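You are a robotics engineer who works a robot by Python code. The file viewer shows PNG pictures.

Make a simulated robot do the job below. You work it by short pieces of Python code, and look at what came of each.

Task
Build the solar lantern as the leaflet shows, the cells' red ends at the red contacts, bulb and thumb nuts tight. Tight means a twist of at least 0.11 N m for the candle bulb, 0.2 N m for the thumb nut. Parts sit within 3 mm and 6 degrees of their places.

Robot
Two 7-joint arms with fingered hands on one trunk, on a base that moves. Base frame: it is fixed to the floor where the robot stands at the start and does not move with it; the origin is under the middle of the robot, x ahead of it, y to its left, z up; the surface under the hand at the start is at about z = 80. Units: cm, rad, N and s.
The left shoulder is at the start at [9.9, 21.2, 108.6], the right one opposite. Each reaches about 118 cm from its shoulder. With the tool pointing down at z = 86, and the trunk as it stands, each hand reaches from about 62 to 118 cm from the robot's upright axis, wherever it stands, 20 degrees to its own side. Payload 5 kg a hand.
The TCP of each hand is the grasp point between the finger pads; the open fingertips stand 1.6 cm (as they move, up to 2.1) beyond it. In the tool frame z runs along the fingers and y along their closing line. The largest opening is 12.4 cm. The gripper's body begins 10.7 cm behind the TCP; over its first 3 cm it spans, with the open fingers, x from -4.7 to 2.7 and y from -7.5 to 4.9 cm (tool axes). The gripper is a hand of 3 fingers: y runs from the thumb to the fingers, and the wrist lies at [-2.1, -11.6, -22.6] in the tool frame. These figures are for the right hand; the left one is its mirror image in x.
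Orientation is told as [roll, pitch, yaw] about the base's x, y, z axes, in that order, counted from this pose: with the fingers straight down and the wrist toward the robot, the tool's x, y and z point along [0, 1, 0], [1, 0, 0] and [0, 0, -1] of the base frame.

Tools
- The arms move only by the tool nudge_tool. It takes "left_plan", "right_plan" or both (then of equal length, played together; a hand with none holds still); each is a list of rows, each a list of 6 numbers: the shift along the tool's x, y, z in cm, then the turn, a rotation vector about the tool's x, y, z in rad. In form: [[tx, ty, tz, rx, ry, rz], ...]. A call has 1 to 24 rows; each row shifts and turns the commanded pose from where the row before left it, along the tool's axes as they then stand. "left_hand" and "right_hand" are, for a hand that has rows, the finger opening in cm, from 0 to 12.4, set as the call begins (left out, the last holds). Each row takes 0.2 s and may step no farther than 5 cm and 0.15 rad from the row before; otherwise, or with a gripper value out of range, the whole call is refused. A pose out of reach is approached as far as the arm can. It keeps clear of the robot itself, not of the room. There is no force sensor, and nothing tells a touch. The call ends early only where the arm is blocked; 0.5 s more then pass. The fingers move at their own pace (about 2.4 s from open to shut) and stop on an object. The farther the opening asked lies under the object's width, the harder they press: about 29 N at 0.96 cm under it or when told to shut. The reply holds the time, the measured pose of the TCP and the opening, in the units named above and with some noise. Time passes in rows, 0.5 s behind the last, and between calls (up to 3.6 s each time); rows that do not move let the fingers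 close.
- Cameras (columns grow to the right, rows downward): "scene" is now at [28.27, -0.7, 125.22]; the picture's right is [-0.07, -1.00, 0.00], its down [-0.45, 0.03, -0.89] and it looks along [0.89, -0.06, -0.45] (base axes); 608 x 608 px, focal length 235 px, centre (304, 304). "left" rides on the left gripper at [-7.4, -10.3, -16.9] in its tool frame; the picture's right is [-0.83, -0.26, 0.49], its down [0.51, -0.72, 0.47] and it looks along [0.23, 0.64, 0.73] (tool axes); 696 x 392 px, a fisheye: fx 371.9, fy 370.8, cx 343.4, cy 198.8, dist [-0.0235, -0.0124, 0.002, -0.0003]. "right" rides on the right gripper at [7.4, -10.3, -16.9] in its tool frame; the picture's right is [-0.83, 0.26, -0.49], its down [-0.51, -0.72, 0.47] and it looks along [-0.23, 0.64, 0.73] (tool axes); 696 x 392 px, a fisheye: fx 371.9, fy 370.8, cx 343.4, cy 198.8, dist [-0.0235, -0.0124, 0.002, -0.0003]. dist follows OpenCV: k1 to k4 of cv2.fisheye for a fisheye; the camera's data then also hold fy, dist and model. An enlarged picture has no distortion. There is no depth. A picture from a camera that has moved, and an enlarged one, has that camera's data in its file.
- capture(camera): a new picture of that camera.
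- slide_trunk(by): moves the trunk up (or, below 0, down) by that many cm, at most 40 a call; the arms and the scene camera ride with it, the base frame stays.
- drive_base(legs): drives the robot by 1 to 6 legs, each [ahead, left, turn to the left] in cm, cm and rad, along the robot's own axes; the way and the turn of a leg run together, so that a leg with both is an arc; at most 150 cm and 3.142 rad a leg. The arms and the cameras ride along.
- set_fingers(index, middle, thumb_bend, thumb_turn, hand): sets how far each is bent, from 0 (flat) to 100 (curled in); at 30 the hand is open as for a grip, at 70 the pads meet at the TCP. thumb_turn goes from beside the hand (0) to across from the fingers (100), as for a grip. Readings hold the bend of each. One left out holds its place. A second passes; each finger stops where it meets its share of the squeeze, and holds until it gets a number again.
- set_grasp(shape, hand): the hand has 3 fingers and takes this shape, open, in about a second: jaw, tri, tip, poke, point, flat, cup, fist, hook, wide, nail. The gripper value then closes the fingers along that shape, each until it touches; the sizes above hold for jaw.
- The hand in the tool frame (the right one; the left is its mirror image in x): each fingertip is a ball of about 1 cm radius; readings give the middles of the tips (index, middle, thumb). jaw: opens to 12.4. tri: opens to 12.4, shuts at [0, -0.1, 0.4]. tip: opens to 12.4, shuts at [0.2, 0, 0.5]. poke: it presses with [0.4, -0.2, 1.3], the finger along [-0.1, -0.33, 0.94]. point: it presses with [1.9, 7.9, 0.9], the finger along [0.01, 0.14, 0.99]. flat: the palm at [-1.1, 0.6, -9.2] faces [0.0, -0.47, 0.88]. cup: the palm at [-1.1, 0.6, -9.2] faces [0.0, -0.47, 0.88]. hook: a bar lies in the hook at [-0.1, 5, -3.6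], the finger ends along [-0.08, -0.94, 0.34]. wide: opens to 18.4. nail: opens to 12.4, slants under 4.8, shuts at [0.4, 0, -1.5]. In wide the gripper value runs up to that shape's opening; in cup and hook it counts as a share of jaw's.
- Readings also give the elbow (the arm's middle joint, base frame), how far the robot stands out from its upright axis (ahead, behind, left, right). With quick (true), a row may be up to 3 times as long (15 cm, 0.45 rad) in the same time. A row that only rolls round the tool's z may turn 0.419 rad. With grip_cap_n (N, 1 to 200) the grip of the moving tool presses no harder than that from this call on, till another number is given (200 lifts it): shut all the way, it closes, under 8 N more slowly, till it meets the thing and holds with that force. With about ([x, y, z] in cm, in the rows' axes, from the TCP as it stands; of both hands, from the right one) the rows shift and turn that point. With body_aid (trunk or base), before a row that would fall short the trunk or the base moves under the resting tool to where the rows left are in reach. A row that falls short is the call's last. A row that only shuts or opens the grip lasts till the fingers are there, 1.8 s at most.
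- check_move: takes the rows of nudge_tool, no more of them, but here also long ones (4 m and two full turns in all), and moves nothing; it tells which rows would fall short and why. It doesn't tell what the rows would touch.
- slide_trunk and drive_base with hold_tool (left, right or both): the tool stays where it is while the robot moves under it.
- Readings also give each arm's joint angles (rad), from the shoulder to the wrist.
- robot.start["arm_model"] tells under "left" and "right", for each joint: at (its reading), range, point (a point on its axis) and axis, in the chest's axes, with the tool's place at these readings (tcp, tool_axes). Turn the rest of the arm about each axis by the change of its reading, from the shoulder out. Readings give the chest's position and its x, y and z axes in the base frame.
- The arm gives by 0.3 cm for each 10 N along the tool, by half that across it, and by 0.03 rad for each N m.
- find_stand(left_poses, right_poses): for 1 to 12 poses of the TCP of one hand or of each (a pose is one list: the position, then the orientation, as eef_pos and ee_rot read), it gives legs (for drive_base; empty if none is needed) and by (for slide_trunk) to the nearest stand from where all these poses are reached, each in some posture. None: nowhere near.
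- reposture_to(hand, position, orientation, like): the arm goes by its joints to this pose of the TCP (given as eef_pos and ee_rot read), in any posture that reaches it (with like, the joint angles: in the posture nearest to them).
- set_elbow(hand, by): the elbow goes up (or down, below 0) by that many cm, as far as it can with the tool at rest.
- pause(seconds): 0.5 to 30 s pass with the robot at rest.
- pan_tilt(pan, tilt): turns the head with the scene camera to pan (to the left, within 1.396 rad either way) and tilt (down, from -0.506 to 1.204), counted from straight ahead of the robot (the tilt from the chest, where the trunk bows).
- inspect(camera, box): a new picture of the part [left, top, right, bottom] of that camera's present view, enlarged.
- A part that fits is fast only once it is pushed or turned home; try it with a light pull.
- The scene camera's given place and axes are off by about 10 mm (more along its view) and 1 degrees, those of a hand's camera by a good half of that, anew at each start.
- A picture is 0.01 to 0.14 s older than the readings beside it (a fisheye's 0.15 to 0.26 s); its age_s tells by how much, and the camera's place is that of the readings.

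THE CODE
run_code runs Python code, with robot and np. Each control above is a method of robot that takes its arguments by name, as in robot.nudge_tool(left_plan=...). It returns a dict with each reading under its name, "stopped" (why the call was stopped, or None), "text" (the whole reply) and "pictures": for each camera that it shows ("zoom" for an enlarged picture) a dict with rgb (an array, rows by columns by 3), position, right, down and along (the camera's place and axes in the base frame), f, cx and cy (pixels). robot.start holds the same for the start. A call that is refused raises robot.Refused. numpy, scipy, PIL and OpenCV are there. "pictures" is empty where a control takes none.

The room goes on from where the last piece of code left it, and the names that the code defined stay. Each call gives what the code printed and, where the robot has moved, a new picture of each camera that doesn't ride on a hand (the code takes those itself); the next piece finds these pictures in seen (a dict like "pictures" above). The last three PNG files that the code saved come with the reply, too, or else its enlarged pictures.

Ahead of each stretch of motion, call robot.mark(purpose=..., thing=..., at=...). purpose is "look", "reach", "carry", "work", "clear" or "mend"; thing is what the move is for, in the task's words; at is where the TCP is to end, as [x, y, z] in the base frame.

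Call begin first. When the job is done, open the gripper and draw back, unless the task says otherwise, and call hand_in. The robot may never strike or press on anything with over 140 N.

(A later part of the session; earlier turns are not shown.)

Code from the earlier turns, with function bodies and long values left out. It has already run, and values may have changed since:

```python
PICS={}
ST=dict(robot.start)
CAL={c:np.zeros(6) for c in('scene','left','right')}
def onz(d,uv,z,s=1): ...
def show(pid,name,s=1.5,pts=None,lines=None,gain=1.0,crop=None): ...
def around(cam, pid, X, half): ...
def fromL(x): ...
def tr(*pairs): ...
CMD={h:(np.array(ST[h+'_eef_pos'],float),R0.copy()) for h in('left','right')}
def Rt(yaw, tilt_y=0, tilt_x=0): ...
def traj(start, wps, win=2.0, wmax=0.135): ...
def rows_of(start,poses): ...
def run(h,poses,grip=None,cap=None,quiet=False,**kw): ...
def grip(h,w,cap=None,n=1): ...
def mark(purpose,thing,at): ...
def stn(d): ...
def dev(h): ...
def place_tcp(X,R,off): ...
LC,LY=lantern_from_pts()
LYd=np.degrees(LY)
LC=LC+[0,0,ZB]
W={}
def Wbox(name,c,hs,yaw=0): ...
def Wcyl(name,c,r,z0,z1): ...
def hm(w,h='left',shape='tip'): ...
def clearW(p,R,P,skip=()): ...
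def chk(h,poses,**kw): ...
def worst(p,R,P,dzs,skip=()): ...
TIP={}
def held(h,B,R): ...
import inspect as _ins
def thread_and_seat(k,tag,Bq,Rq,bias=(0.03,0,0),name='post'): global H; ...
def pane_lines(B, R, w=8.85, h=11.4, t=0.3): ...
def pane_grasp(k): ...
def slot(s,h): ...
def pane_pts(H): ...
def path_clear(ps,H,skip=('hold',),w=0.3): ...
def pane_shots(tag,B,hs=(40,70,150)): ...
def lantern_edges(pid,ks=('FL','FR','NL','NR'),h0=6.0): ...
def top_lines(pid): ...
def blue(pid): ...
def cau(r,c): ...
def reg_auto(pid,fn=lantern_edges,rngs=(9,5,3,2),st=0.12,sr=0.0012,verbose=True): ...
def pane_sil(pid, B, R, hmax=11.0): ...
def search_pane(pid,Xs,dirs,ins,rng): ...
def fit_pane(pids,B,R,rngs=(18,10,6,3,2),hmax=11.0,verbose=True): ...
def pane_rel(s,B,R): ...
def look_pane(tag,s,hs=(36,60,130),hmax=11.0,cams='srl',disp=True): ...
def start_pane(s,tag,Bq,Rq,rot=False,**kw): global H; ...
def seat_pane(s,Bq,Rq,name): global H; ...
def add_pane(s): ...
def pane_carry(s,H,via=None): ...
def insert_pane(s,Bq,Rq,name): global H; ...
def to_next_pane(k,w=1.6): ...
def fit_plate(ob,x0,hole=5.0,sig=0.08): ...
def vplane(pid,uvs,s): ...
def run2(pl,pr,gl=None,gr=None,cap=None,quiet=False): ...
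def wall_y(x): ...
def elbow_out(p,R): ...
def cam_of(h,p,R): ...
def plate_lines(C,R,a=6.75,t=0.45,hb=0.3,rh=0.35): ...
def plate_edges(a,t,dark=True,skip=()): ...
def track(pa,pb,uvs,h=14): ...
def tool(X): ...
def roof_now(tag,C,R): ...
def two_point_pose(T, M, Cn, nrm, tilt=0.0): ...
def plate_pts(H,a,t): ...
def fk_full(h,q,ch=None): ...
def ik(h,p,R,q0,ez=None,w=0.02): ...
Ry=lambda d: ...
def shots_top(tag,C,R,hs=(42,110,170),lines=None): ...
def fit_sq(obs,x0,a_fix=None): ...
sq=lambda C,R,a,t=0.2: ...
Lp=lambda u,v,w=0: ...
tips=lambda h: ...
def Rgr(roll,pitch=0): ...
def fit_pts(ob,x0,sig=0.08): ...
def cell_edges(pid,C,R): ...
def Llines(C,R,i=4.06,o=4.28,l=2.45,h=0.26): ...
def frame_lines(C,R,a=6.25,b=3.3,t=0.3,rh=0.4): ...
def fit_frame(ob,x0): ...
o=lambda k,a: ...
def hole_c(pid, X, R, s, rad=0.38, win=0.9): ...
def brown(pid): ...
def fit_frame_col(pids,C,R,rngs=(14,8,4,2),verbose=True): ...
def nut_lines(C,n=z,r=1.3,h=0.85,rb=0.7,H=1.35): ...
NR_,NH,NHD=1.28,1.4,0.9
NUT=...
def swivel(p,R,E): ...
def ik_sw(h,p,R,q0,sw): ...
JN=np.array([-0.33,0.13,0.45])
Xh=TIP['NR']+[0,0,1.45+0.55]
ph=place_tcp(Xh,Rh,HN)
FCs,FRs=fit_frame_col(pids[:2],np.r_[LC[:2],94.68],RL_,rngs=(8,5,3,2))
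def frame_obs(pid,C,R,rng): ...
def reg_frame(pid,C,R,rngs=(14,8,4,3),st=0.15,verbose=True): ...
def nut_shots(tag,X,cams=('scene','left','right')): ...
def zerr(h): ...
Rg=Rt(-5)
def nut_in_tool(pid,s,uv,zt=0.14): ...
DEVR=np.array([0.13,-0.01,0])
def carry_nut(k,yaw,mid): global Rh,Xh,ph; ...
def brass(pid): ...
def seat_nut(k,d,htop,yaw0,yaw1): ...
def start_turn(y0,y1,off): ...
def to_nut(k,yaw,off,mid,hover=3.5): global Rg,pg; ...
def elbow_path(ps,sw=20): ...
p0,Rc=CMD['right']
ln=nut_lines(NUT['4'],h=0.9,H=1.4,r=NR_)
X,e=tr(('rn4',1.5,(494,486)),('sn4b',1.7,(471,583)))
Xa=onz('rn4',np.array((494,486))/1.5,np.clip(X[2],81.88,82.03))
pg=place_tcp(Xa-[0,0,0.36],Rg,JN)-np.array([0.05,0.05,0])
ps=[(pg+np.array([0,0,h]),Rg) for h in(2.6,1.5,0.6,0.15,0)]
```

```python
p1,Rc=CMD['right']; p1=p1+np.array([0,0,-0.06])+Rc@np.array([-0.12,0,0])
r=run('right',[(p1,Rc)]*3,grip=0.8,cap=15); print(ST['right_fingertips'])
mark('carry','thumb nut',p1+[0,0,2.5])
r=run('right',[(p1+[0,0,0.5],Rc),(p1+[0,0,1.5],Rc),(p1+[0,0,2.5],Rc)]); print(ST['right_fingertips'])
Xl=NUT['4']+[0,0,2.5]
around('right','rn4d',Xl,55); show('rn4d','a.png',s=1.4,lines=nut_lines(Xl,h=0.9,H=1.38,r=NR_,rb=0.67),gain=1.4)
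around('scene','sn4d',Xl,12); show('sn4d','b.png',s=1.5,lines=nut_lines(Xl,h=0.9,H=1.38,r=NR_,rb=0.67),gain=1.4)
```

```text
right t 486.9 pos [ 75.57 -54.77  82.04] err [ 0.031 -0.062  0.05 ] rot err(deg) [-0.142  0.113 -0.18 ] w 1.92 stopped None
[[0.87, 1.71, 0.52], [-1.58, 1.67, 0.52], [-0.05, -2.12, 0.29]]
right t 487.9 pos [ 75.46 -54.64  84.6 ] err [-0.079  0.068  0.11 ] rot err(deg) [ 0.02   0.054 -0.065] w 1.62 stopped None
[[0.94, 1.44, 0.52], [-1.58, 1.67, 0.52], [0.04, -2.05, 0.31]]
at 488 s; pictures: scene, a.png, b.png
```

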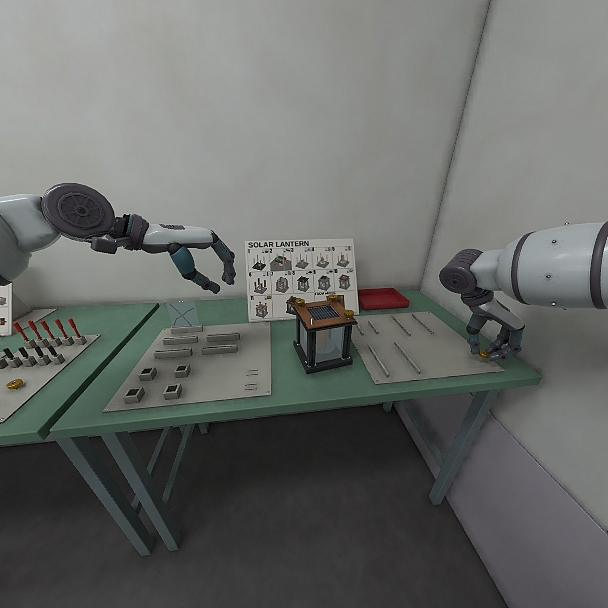

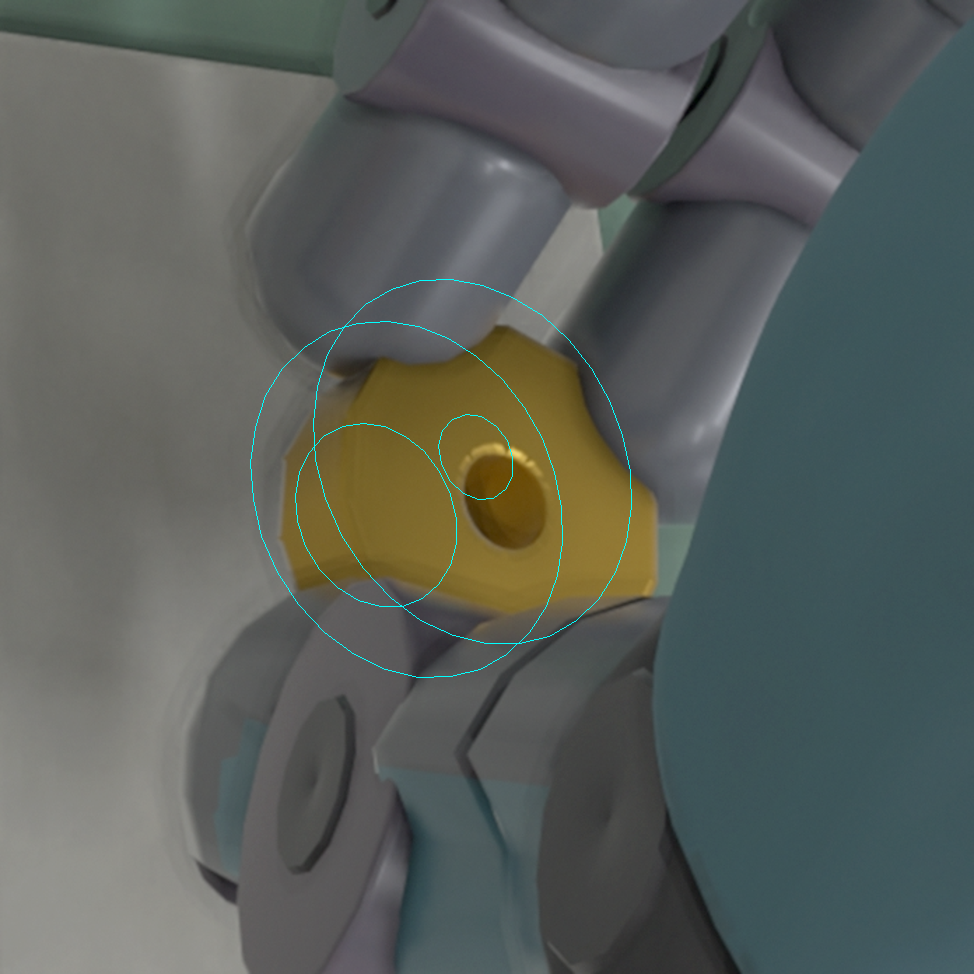

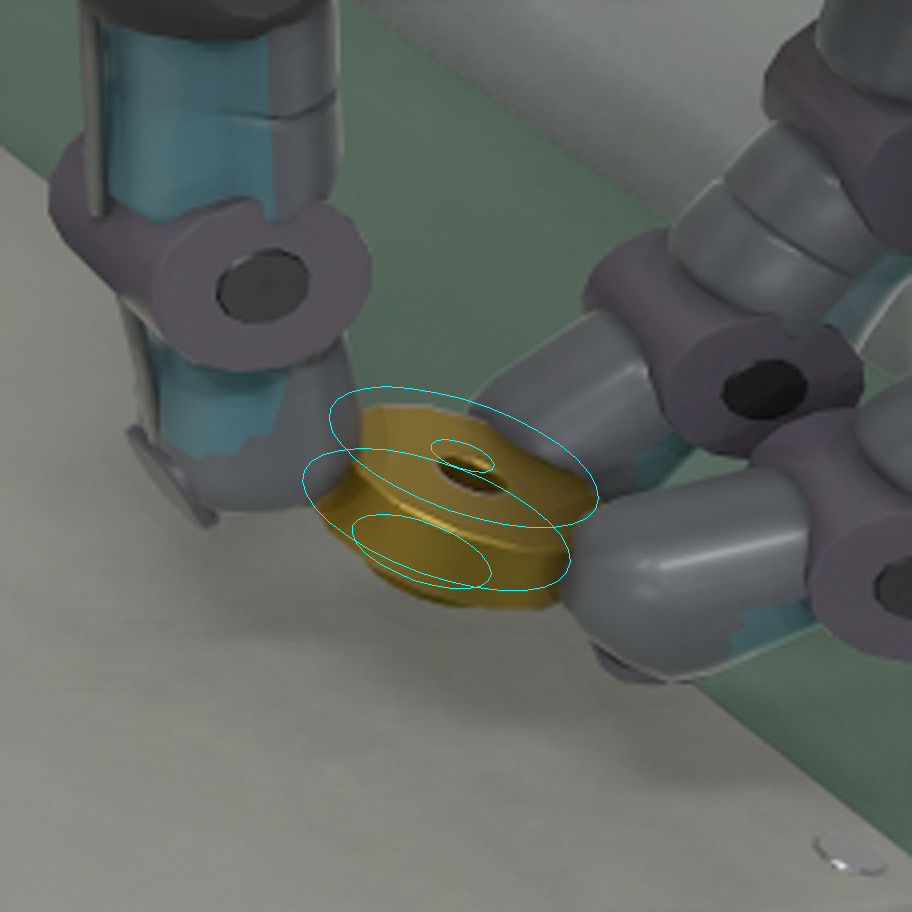

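```python
HN=nut_in_tool('rn4d',1.4,(505,501))-nut_in_tool('rnAz',1.5,(655,422))+np.array([-0.33,0.16,0.14]); print(HN)
W.pop('nut4',None)
for yaw in (-15,-25):
    mid=[(np.array([75.6,-53,90]),Rt(-108),4.5),(np.array([76,-42,98]),Rt(-88),4.5),(np.array([76,-22,101.5]),Rt(-45),4.5)]
    ps,ok=carry_nut('NL',yaw,mid); print(ok); print(elbow_path(ps))
```

```text
[-0.406  0.109  0.14 ]
18
every row is in reach
right fingertips at the last pose, as now bent (base frame): [[77.7, -5.9, 97.8], [77.2, -8.4, 97.8], [74.1, -5.7, 98.0]]
[(12.63, 'railB'), (13.9, 'railB'), (15.45, 'railB'), (16.98, 'railB'), (18.66, 'railA'), (17.81, 'nutOnNR'), (15.04, 'roof'), (12.32, 'roof'), (9.86, 'nutOnNR'), (7.79, 'nutOnNR'), (5.66, 'nutOnNR'), (4.03, 'nutOnNR'), (2.89, 'nutOnNR'), (2.68, 'nutOnNR'), (2.85, 'rodNL'), (2.12, 'rodNL'), (1.58, 'rodNL'), (1.38, 'rodNL')] [ 2.3 20.6]
True
[(np.float64(4.0), np.float64(2.17), np.float64(-1.79)), (np.float64(4.3), np.float64(2.18), np.float64(-1.81)), (np.float64(4.8), np.float64(2.2), np.float64(-1.83)), (np.float64(5.6), np.float64(2.22), np.float64(-1.83)), (np.float64(6.4), np.float64(2.25), np.float64(-1.82)), (np.float64(7.1), np.float64(2.27), np.float64(-1.8)), (np.float64(7.8), np.float64(2.29), np.float64(-1.78)), (np.float64(8.4), np.float64(2.31), np.float64(-1.74)), (np.float64(9.2), np.float64(2.33), np.float64(-1.71)), (np.float64(10.0), np.float64(2.35), np.float64(-1.67)), (np.float64(10.9), np.float64(2.38), np.float64(-1.63)), (np.float64(12.0), np.float64(2.41), np.float64(-1.58)), (np.float64(13.2), np.float64(2.44), np.float64(-1.53)), (np.float64(14.5), np.float64(2.48), np.float64(-1.48)), (np.float64(15.9), np.float64(2.51), np.float64(-1.43)), (np.float64(16.7), np.float64(2.53), np.float64(-1.4)), (np.float64(16.8), np.float64(2.54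), np.float64(-1.39)), (np.float64(16.8), np.float64(2.54), np.float64(-1.39))]
18
every row is in reach
right fingertips at the last pose, as now bent (base frame): [[77.8, -6.2, 97.8], [76.9, -8.5, 97.8], [74.3, -5.4, 98.0]]
[(12.63, 'railB'), (13.9, 'railB'), (15.45, 'railB'), (16.98, 'railB'), (18.66, 'railA'), (17.81, 'nutOnNR'), (15.04, 'roof'), (12.32, 'roof'), (9.87, 'nutOnNR'), (7.79, 'nutOnNR'), (5.65, 'nutOnNR'), (4.06, 'nutOnNR'), (2.89, 'nutOnNR'), (2.68, 'nutOnNR'), (2.71, 'rodNL'), (2.1, 'rodNL'), (1.57, 'rodNL'), (1.39, 'rodNL')] [ 2.3 20.6]
True
[(np.float64(4.0), np.float64(2.17), np.float64(-1.79)), (np.float64(4.3), np.float64(2.18), np.float64(-1.81)), (np.float64(4.8), np.float64(2.2), np.float64(-1.83)), (np.float64(5.6), np.float64(2.22), np.float64(-1.83)), (np.float64(6.4), np.float64(2.25), np.float64(-1.82)), (np.float64(7.1), np.float64(2.27), np.float64(-1.8)), (np.float64(7.8), np.float64(2.29), np.float64(-1.78)), (np.float64(8.4), np.float64(2.31), np.float64(-1.74)), (np.float64(9.2), np.float64(2.33), np.float64(-1.71)), (np.float64(10.0), np.float64(2.35), np.float64(-1.67)), (np.float64(11.0), np.float64(2.38), np.float64(-1.63)), (np.float64(12.2), np.float64(2.41), np.float64(-1.6)), (np.float64(13.7), np.float64(2.45), np.float64(-1.58)), (np.float64(15.4), np.float64(2.5), np.float64(-1.55)), (np.float64(17.2), np.float64(2.55), np.float64(-1.53)), (np.float64(18.3), np.float64(2.57), np.float64(-1.51)), (np.float64(18.4), np.float64(2.58), np.float64(-1.51)), (np.float64(18.4), np.float64(2.58), np.float64(-1.5))]
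at 488 s; pictures: scene
```

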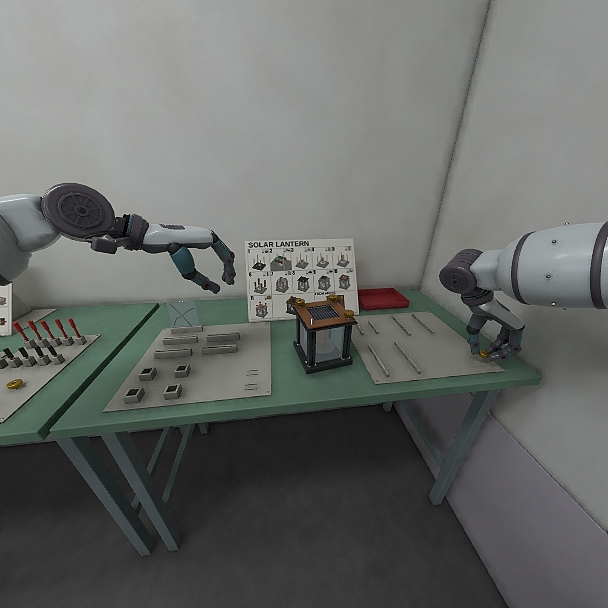

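```python
mid=[(np.array([75.6,-53,90]),Rt(-108),4.5),(np.array([76,-42,98]),Rt(-88),4.5),(np.array([76,-22,101.5]),Rt(-45),4.5)]
ps,ok=carry_nut('NL',-15,mid)
if ok:
    mark('carry','thumb nut',ph); run('right',ps+[ps[-1]]*2)
    print(ST['right_fingertips'])
    nut_shots('n4h',Xh-np.array([0,0,1.5]))
```

```text
18
every row is in reach
right fingertips at the last pose, as now bent (base frame): [[77.7, -5.9, 97.8], [77.2, -8.4, 97.8], [74.1, -5.7, 98.0]]
[(12.63, 'railB'), (13.9, 'railB'), (15.45, 'railB'), (16.98, 'railB'), (18.66, 'railA'), (17.81, 'nutOnNR'), (15.04, 'roof'), (12.32, 'roof'), (9.86, 'nutOnNR'), (7.79, 'nutOnNR'), (5.66, 'nutOnNR'), (4.03, 'nutOnNR'), (2.89, 'nutOnNR'), (2.68, 'nutOnNR'), (2.85, 'rodNL'), (2.12, 'rodNL'), (1.58, 'rodNL'), (1.38, 'rodNL')] [ 2.3 20.6]
right t 492.0 pos [75.97 -6.34 98.33] err [0.092 0.026 0.05 ] rot err(deg) [ 0.025 -0.126 -0.298] w 1.7 stopped None
[[0.92, 1.52, 0.41], [-1.58, 1.67, 0.52], [-0.02, -1.89, 0.35]]
at 492 s; pictures: scene, 1912_zoom.png, 1914_zoom.png, 1916_zoom.png
```

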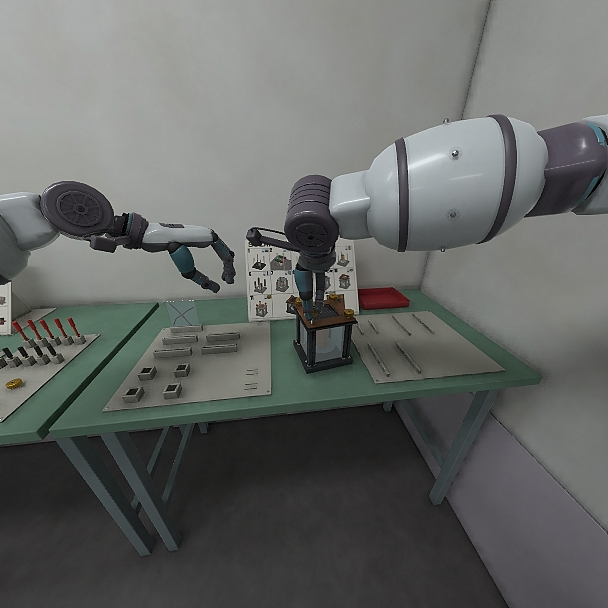

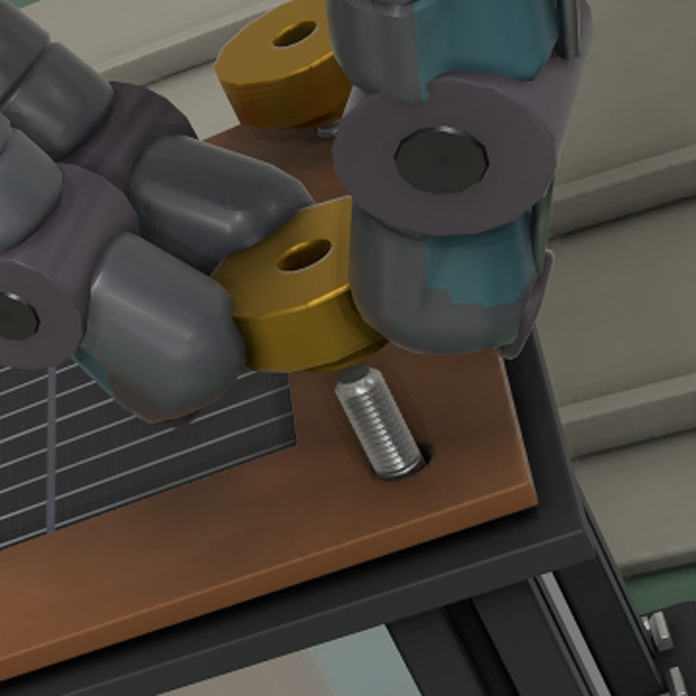

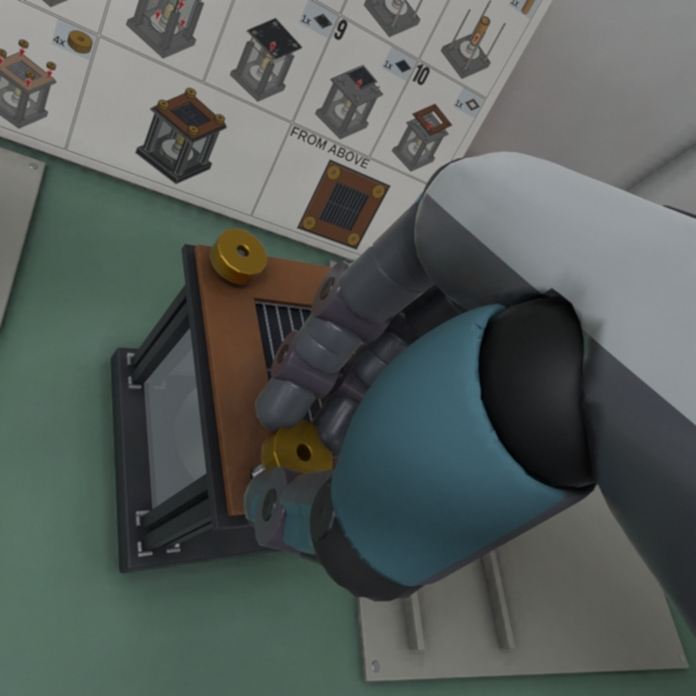

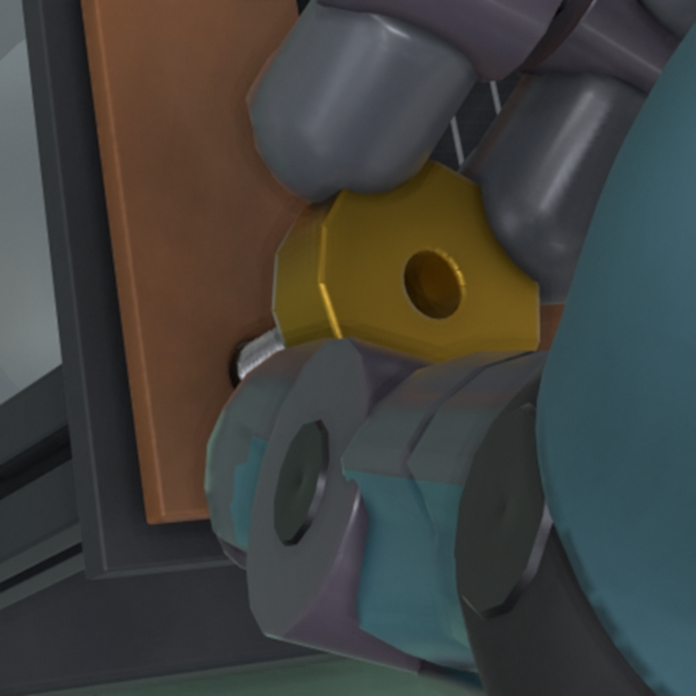

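```python
try: reg_frame('rn4h',FCs,FRs)
except Exception as e: print('ERR',e)
for k in ('sn4hz','ln4hz','rn4hz'): print(k,PICS[k]['rgb'].shape,stn(PICS[k]) in CAL)
r=tr(('ln4hz',1,(304,255)),('rn4hz',1,(434,283))); print(r, TIP['NL'])
show('sn4hz','a.png',1.5)
```

```text
  regF rn4h [ 0.025 -0.124 -0.157] n 105 med 0.52
sn4hz (608, 608, 3) True
ln4hz (696, 696, 3) True
rn4hz (696, 696, 3) True
(array([76.001, -6.985, 98.104]), array([0.021, 0.021])) [76.009 -6.796 96.26 ]
at 492 s; pictures: a.png
```

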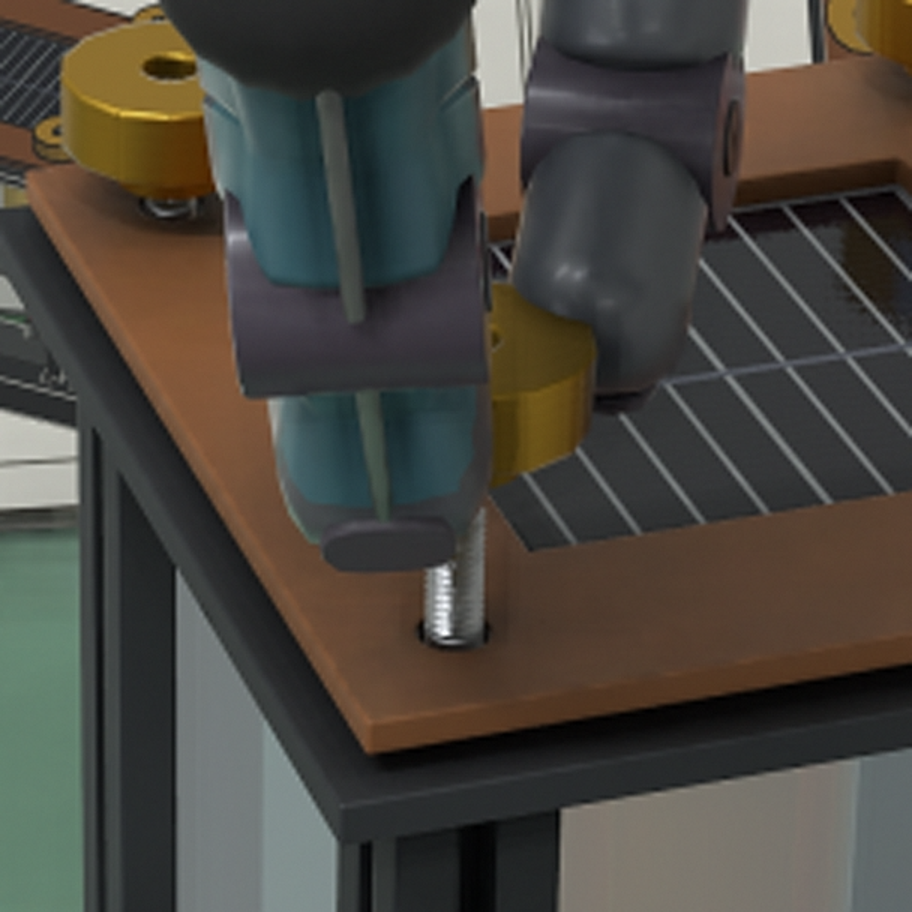

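```python
Xt=r[0]
L=nut_lines(Xt-np.array([0,0,0]))
print([np.round(np.array(l)[0],2) for l in L])
rodL=[[TIP['NL'],TIP['NL']-[0,0,1.58]]]
for pid,f,s in(('ln4hz','a.png',1.3),('rn4hz','b.png',1.3),('sn4hz','c.png',1.5)):
    show(pid,f,s,lines=L+rodL,gain=1.3)
```

```text
[array([76.  , -5.68, 98.1 ]), array([76.  , -5.68, 97.25]), array([76.  , -6.68, 98.1 ]), array([76.  , -6.28, 96.75])]
at 492 s; pictures: a.png, b.png, c.png
```

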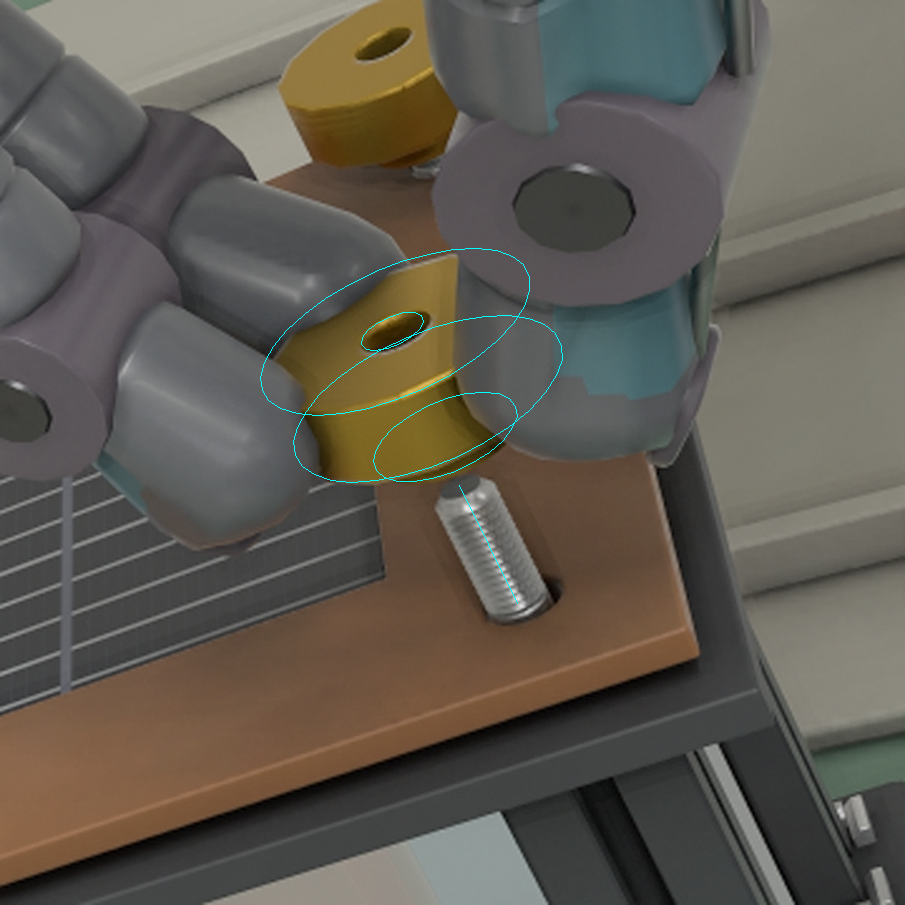

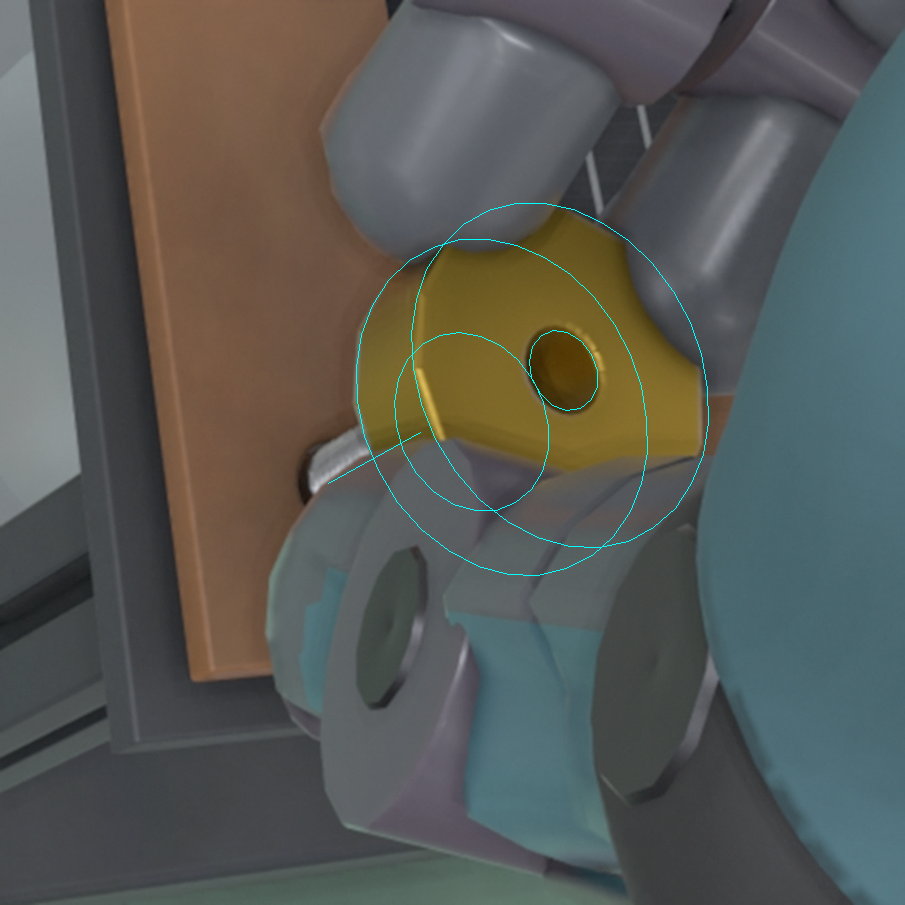

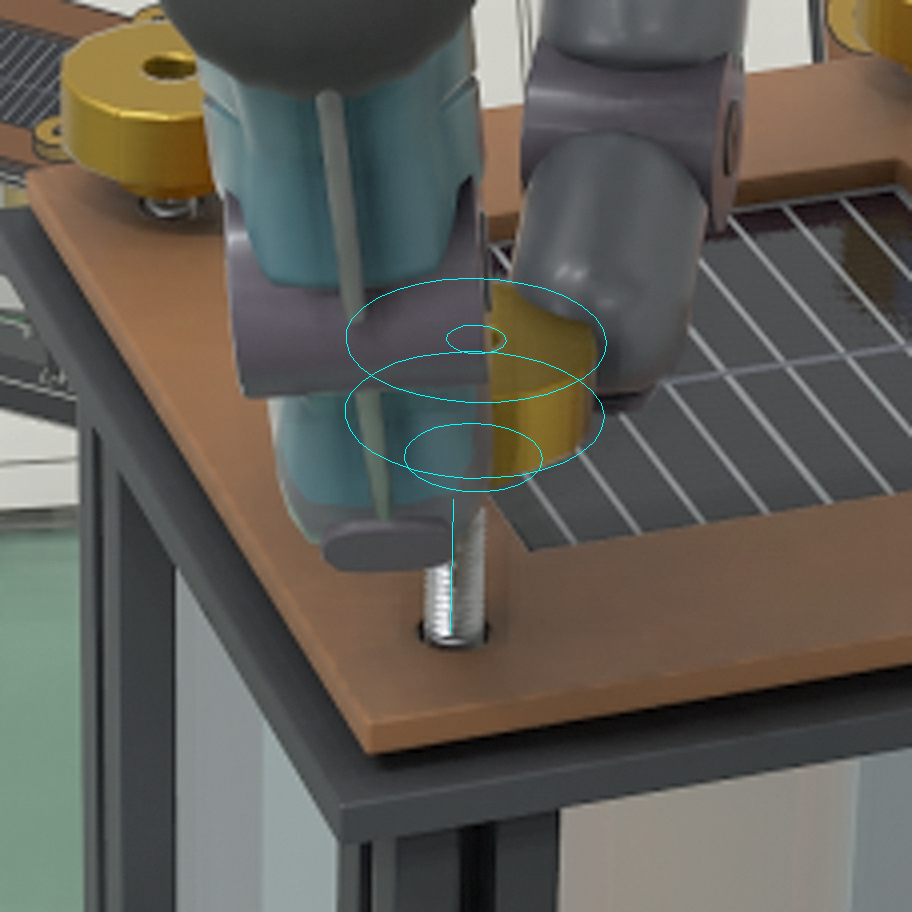

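```python
ok=seat_nut('NL',(0.01,0.16),1.84,0,0); print(ok)
nut_shots('n4s',TIP['NL'],cams=('scene','left'))
```

```text
entered [-0.118  0.03  -0.128] [[0.92, 1.52, 0.41], [-1.58, 1.67, 0.52], [-0.02, -1.89, 0.35]]
at thread [-0.032 -0.03  -0.045] [[0.79, 1.41, 0.48], [-1.58, 1.67, 0.52], [-0.02, -1.89, 0.35]]
True
at 494 s; pictures: scene, 1925_zoom.png, 1927_zoom.png, 1929_zoom.png
```

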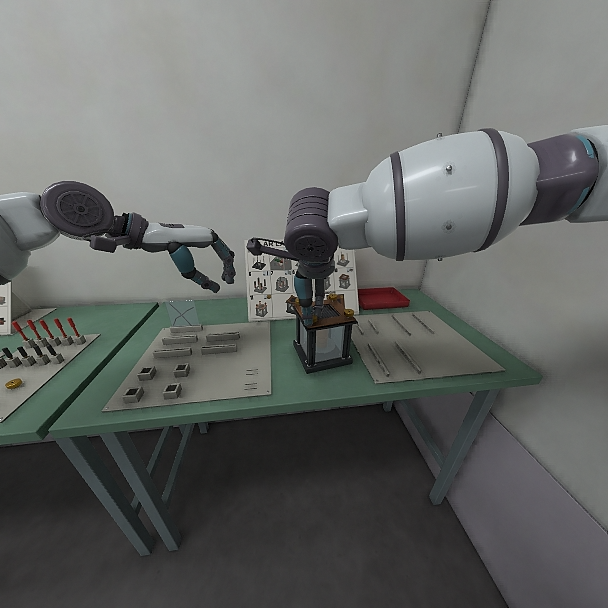

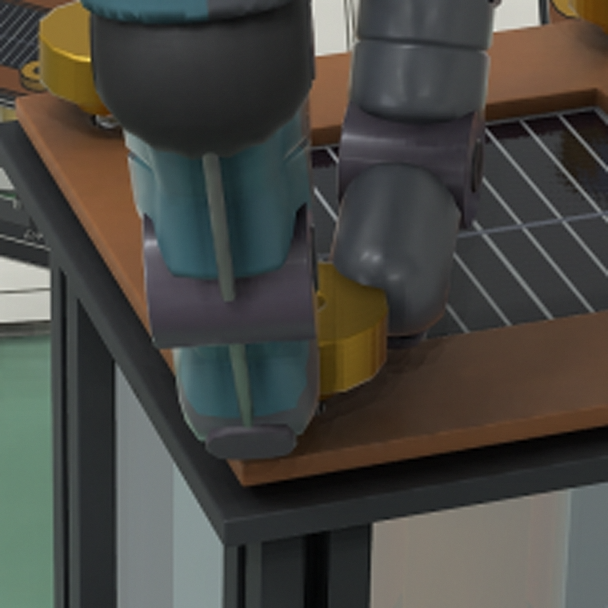

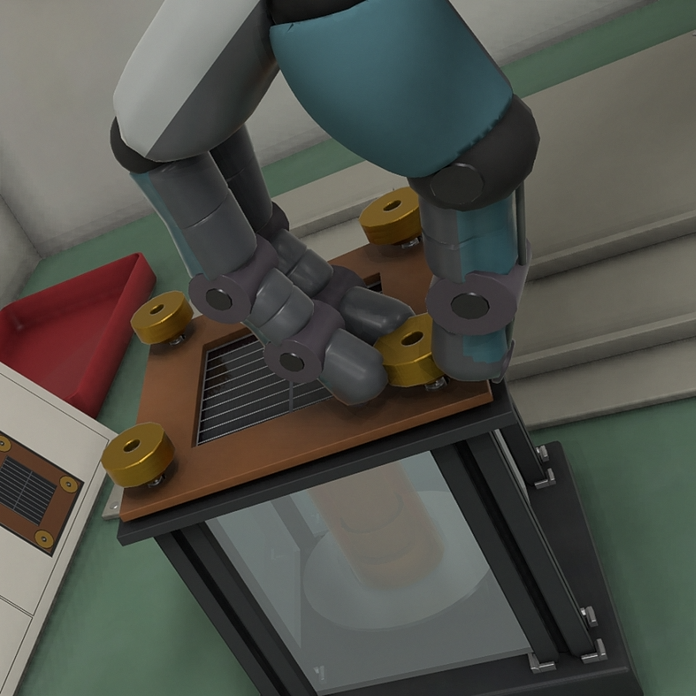

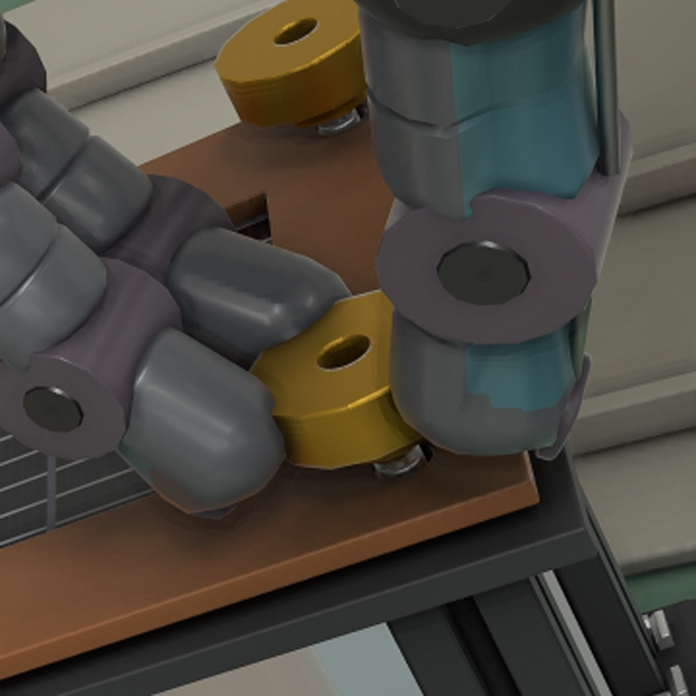

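```python
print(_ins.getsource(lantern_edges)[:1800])
JL=np.array([0.33,0.16,0.])
for k in TIP:
    X=np.array([*TIP[k][:2],96.7])
    base=[(place_tcp(X+[0,0,4],Rt(0),JL),Rt(0)),(place_tcp(X,Rt(0),JL),Rt(0))]
    for sgn in(1,-1):
        ys=np.arange(1,23)*8*sgn
        ps=base+[(place_tcp(X,Rt(y),JL),Rt(y)) for y in ys]
        r=robot.check_move(left_plan=rows_of(CMD['left'],ps)); print(k,sgn,r['text'][:420].replace('\n',' | '))
```

```text
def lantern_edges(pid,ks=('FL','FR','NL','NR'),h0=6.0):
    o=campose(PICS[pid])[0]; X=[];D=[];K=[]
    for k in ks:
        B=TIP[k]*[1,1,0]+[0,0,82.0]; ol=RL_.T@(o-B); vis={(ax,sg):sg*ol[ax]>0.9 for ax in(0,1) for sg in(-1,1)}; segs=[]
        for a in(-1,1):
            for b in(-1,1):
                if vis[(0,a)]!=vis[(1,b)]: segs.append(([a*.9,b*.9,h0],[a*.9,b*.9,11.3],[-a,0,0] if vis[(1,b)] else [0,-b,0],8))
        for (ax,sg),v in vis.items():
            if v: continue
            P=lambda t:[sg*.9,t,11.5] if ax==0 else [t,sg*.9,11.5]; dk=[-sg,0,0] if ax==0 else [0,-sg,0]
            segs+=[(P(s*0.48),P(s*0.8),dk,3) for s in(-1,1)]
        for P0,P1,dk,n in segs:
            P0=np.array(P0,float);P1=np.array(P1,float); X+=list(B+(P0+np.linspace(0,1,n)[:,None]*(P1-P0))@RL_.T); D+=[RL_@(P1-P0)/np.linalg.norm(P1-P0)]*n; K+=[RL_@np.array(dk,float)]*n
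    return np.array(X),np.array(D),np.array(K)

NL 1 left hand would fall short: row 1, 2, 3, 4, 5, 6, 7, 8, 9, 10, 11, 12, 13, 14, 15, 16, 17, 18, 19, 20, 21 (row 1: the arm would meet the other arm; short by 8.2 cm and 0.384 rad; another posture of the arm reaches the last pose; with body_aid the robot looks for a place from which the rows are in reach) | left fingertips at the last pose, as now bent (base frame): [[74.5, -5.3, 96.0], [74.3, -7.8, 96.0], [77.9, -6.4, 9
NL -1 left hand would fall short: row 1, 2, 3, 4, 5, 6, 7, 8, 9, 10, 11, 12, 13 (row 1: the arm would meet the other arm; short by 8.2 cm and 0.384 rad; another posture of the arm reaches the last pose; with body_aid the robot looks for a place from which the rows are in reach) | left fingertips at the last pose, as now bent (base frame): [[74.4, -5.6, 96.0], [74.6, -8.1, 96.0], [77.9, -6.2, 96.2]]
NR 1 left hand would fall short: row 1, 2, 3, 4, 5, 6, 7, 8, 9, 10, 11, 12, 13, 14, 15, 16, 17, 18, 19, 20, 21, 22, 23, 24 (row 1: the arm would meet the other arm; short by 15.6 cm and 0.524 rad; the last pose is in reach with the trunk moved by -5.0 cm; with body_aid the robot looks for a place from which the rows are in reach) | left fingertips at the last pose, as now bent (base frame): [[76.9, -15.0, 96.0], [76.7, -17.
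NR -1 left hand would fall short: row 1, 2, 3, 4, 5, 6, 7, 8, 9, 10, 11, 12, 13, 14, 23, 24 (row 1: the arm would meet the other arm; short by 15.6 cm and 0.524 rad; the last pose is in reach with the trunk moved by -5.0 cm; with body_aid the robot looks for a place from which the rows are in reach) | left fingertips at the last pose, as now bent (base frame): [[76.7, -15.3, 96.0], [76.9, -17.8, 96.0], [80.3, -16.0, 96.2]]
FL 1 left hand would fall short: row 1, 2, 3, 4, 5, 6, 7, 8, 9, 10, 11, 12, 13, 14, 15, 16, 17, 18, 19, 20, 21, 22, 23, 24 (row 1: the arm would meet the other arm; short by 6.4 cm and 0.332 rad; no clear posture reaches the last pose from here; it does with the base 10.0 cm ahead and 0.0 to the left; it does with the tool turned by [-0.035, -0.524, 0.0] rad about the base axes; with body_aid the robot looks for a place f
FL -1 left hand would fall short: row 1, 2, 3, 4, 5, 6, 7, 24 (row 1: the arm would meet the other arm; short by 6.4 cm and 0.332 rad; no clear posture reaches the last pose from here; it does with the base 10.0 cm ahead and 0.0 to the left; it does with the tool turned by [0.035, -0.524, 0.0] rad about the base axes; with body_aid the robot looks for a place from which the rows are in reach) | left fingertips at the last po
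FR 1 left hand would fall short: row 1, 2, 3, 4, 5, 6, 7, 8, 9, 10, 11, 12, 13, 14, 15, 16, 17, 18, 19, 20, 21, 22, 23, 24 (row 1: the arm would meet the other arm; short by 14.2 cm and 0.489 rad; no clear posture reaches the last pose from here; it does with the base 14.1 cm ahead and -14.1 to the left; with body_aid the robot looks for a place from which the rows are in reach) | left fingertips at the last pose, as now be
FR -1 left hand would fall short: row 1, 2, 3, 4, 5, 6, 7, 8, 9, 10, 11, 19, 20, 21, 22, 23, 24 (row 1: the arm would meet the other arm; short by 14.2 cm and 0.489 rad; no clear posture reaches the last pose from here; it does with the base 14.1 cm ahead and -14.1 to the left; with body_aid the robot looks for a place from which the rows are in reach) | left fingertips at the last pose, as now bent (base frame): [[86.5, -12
at 494 s; pictures: scene
```

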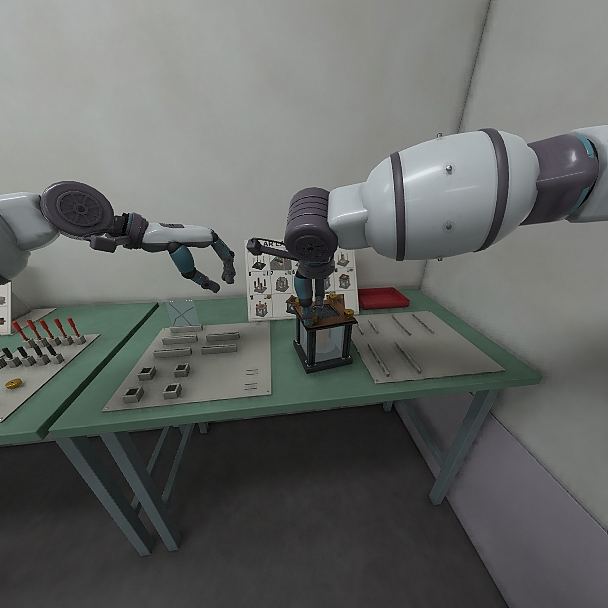

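```python
around('scene','sBase',LC+np.array([-4,-1,2.]),42)
def sq(a,zz): return np.array([fromL([sx*a,sy*a,zz-82]) for sx,sy in((-1,-1),(-1,1),(1,1),(1,-1),(-1,-1))])
show('sBase','a.png',1.6,lines=[sq(7.0,82),sq(7.0,80.25)],gain=1.8)
for c in (np.array([1,1]),): pass
```

```text
at 494 s; pictures: a.png
```

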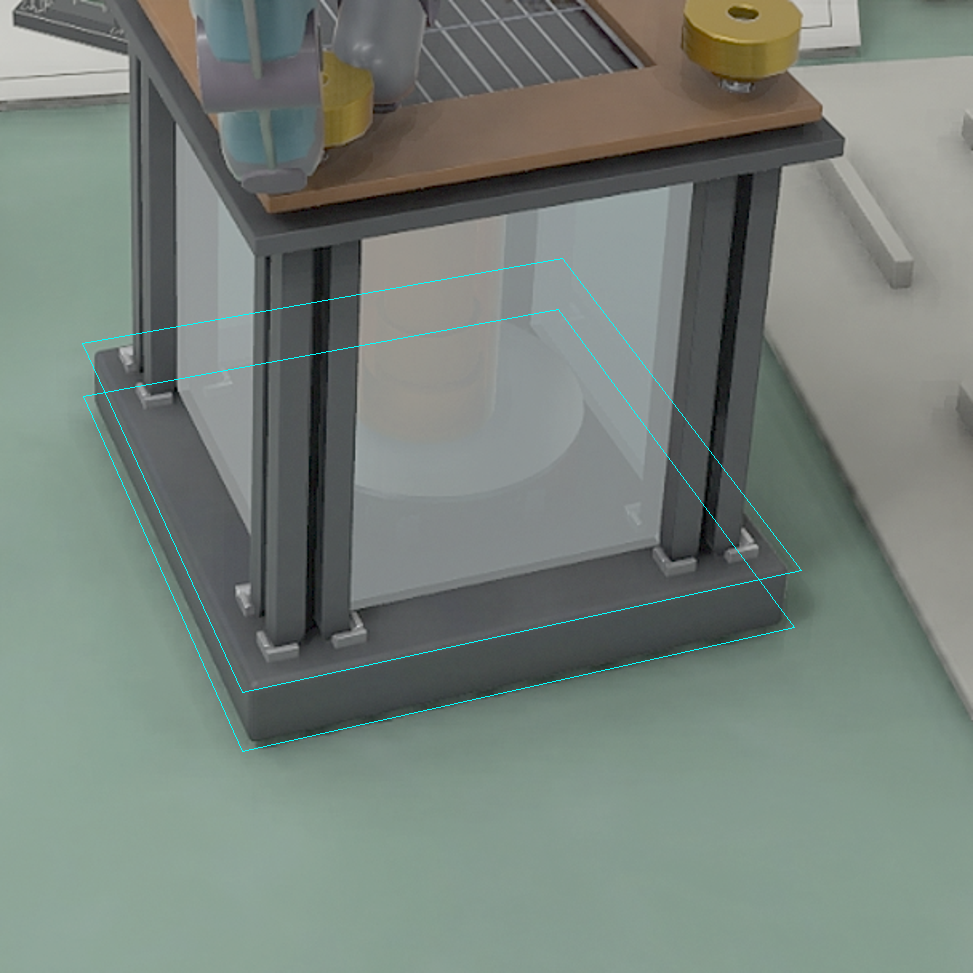

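```python
Wbox('base',[LC[0],LC[1],81.1],[6.75,6.75,0.9],LY); Wcyl('nutOnNL',TIP['NL'],1.28,94.7,96.55)
TAU=78
Rg=Rt(LYd,TAU); Xg=fromL([0,-5.0,5.3]); pg=Xg-Rg@np.array([-0.2,0,0.45])-DEVR
ppre=pg-Rg@np.array([0,0,4.0])
p0,Rc=CMD['right']
wps=[(p0+[0,0,3.0],Rc,1.5),(np.array([78.5,-14,102.0]),Rt(-3,18),4.0),(np.array([82.5,-23,98.5]),Rt(8,48),4.0),(ppre+[0.3,-1.2,2.0],Rt(LYd,TAU-6),3.5),(ppre,Rg,2.0)]
psR=traj(CMD['right'],wps,2.0); print(len(psR)); chk('right',psR+[(pg,Rg)])
for w in(3.8,12.4):
    P_=hm(w,'right','jaw'); print(w,[(worst(p,R,P_,[0])[0][1]) for p,R in psR+[(pg,Rg)]])
print(np.min([elbow_out(p,R)[1:] for p,R in psR],0),[tuple(map(float,e)) for e in elbow_path(psR)])
P_=hm(12.4,'right','jaw'); print(clearW(pg,Rg,P_)); print({k:round(float((pg+v@Rg.T)[:,2].min()),1) for k,v in P_.items()},{k:round(float((pg+v@Rg.T)[:,2].max()),1) for k,v in P_.items()})
pre=[psR[4],psR[8],psR[12],psR[-1],(pg,Rg)]
for k in TIP:
    X=np.array([*TIP[k][:2],96.7])
    for sgn in(1,-1):
        ys=np.arange(1,18)*10*sgn
        pl=[CMD['left']]*5+[(place_tcp(X+[0,0,4],Rt(0),JL),Rt(0)),(place_tcp(X,Rt(0),JL),Rt(0))]+[(place_tcp(X,Rt(y),JL),Rt(y)) for y in ys]
        pr=pre+[pre[-1]]*(len(pl)-5)
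        r=robot.check_move(left_plan=rows_of(CMD['left'],pl),right_plan=rows_of(CMD['right'],pr)); print(k,sgn,r['text'][:260].replace('\n',' | '))
```

```text
16
right hand would fall short: row 15 (row 15: joint 1, 5 at its end (1 is at the shoulder); short by 1.5 cm and 0.07 rad; another posture of the arm reaches the last pose; with body_aid the robot looks for a place from which the rows are in reach)
right fingertips at the last pose, as now bent (base frame): [[84.6, -14.7, 88.3], [84.9, -15.1, 86.0], [81.3, -15.9, 87.6]]
3.8 [(0.59, 'nutOnNL'), (0.91, 'nutOnNL'), (1.8, 'nutOnNL'), (2.52, 'nutOnNL'), (3.66, 'nutOnNR'), (3.51, 'nutOnNR'), (3.32, 'nutOnNR'), (2.49, 'nutOnNR'), (2.51, 'nutOnNR'), (3.52, 'nutOnNR'), (3.88, 'roof'), (3.03, 'roof'), (2.53, 'roof'), (2.88, 'roof'), (2.26, 'pNR'), (2.02, 'pNR'), (-0.27, 'pNR')]
12.4 [(0.9, 'roof'), (1.88, 'nutOnFL'), (2.71, 'nutOnFL'), (4.06, 'roof'), (3.5, 'nutOnFR'), (3.43, 'nutOnFR'), (3.22, 'nutOnFR'), (3.13, 'nutOnFR'), (3.49, 'nutOnFR'), (4.37, 'nutOnFR'), (4.2, 'roof'), (3.24, 'roof'), (2.63, 'roof'), (2.79, 'pFR'), (2.19, 'pFR'), (1.98, 'pFR'), (0.18, 'pFR')]
[ 0.8 18.6] [(16.9, 2.54, -1.38), (17.0, 2.54, -1.39), (16.2, 2.52, -1.36), (13.6, 2.45, -1.23), (10.4, 2.36, -1.05), (8.0, 2.29, -0.87), (6.2, 2.24, -0.71), (4.8, 2.19, -0.58), (3.7, 2.15, -0.5), (3.0, 2.13, -0.48), (2.7, 2.12, -0.51), (2.9, 2.13, -0.55), (3.3, 2.14, -0.62), (3.9, 2.17, -0.68), (4.3, 2.18, -0.71), (4.4, 2.18, -0.72)]
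{'itip': (0.18, 'pFR'), 'idist': (0.3, 'pFR'), 'iprox': (0.32, 'pFR'), 'ttip': (0.38, 'pNR'), 'tdist': (0.44, 'pNR'), 'tbase': (5.55, 'pNR'), 'mid': (0.18, 'pFR'), 'palm': (3.77, 'railP2'), 'cam': (13.07, 'roof'), 'wrist': (8.93, 'railA')}
{'itip': 87.4, 'idist': 87.5, 'iprox': 87.8, 'ttip': 86.4, 'tdist': 86.2, 'tbase': 87.3, 'mid': 85.0, 'palm': 85.2, 'cam': 90.3, 'wrist': 84.3} {'itip': 89.2, 'idist': 90.0, 'iprox': 92.6, 'ttip': 88.6, 'tdist': 90.9, 'tbase': 92.7, 'mid': 89.8, 'palm': 93.6, 'cam': 101.6, 'wrist': 96.2}
NL 1 left hand would fall short: row 21, 22, 23, 24 (row 21: joint 3, 7 at its end (1 is at the shoulder); short by 0.2 cm and 0.105 rad; another posture of the arm reaches the last pose; with body_aid the robot looks for a place from which the rows are in reach) | r
NL -1 right hand would fall short: row 4, 5, 6, 7, 8, 9, 10, 11, 12, 13, 14, 15, 16, 17, 18, 19, 20, 21, 22, 23, 24 (row 4: joint 1, 5 at its end (1 is at the shoulder); short by 1.9 cm and 0.087 rad; another posture of the arm reaches the last pose; with body_aid t
NR 1 left hand would fall short: row 21, 22, 23, 24 (row 21: joint 2, 3, 6, 7 at its end (1 is at the shoulder); short by 0.2 cm and 0.105 rad; no clear posture reaches the last pose from here; it does with the base 0.0 cm ahead and -20.0 to the left; with body_aid
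NR -1 right hand would fall short: row 4, 5, 6, 7, 8, 9, 10, 11, 12, 13, 14, 15, 16, 17, 18, 19, 20, 21, 22, 23, 24 (row 4: joint 1, 5 at its end (1 is at the shoulder); short by 1.9 cm and 0.087 rad; another posture of the arm reaches the last pose; with body_aid t
FL 1 left hand would fall short: row 21, 22, 23, 24 (row 21: joint 3, 6 at its end (1 is at the shoulder); short by 0.2 cm and 0.105 rad; no clear posture reaches the last pose from here; it does with the base 10.0 cm ahead and 0.0 to the left; it does with the too
FL -1 left hand would fall short: row 24 (row 24: joint 5, 6 at its end (1 is at the shoulder); short by 0.1 cm and 0.07 rad; no clear posture reaches the last pose from here; it does with the base 10.0 cm ahead and 0.0 to the left; it does with the tool turned by [
FR 1 left hand would fall short: row 18, 19, 20, 21, 22, 23, 24 (row 18: joint 2, 6 at its end (1 is at the shoulder); short by 0.1 cm and 0.157 rad; no clear posture reaches the last pose from here; it does with the base 14.1 cm ahead and -14.1 to the left; with b
FR -1 left hand would fall short: row 21, 22, 23, 24 (row 21: the arm is stretched; short by 0.2 cm and 0.105 rad; no clear posture reaches the last pose from here; it does with the base 14.1 cm ahead and -14.1 to the left; it does with the tool turned by [-0.297, -
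at 494 s; pictures: scene
```

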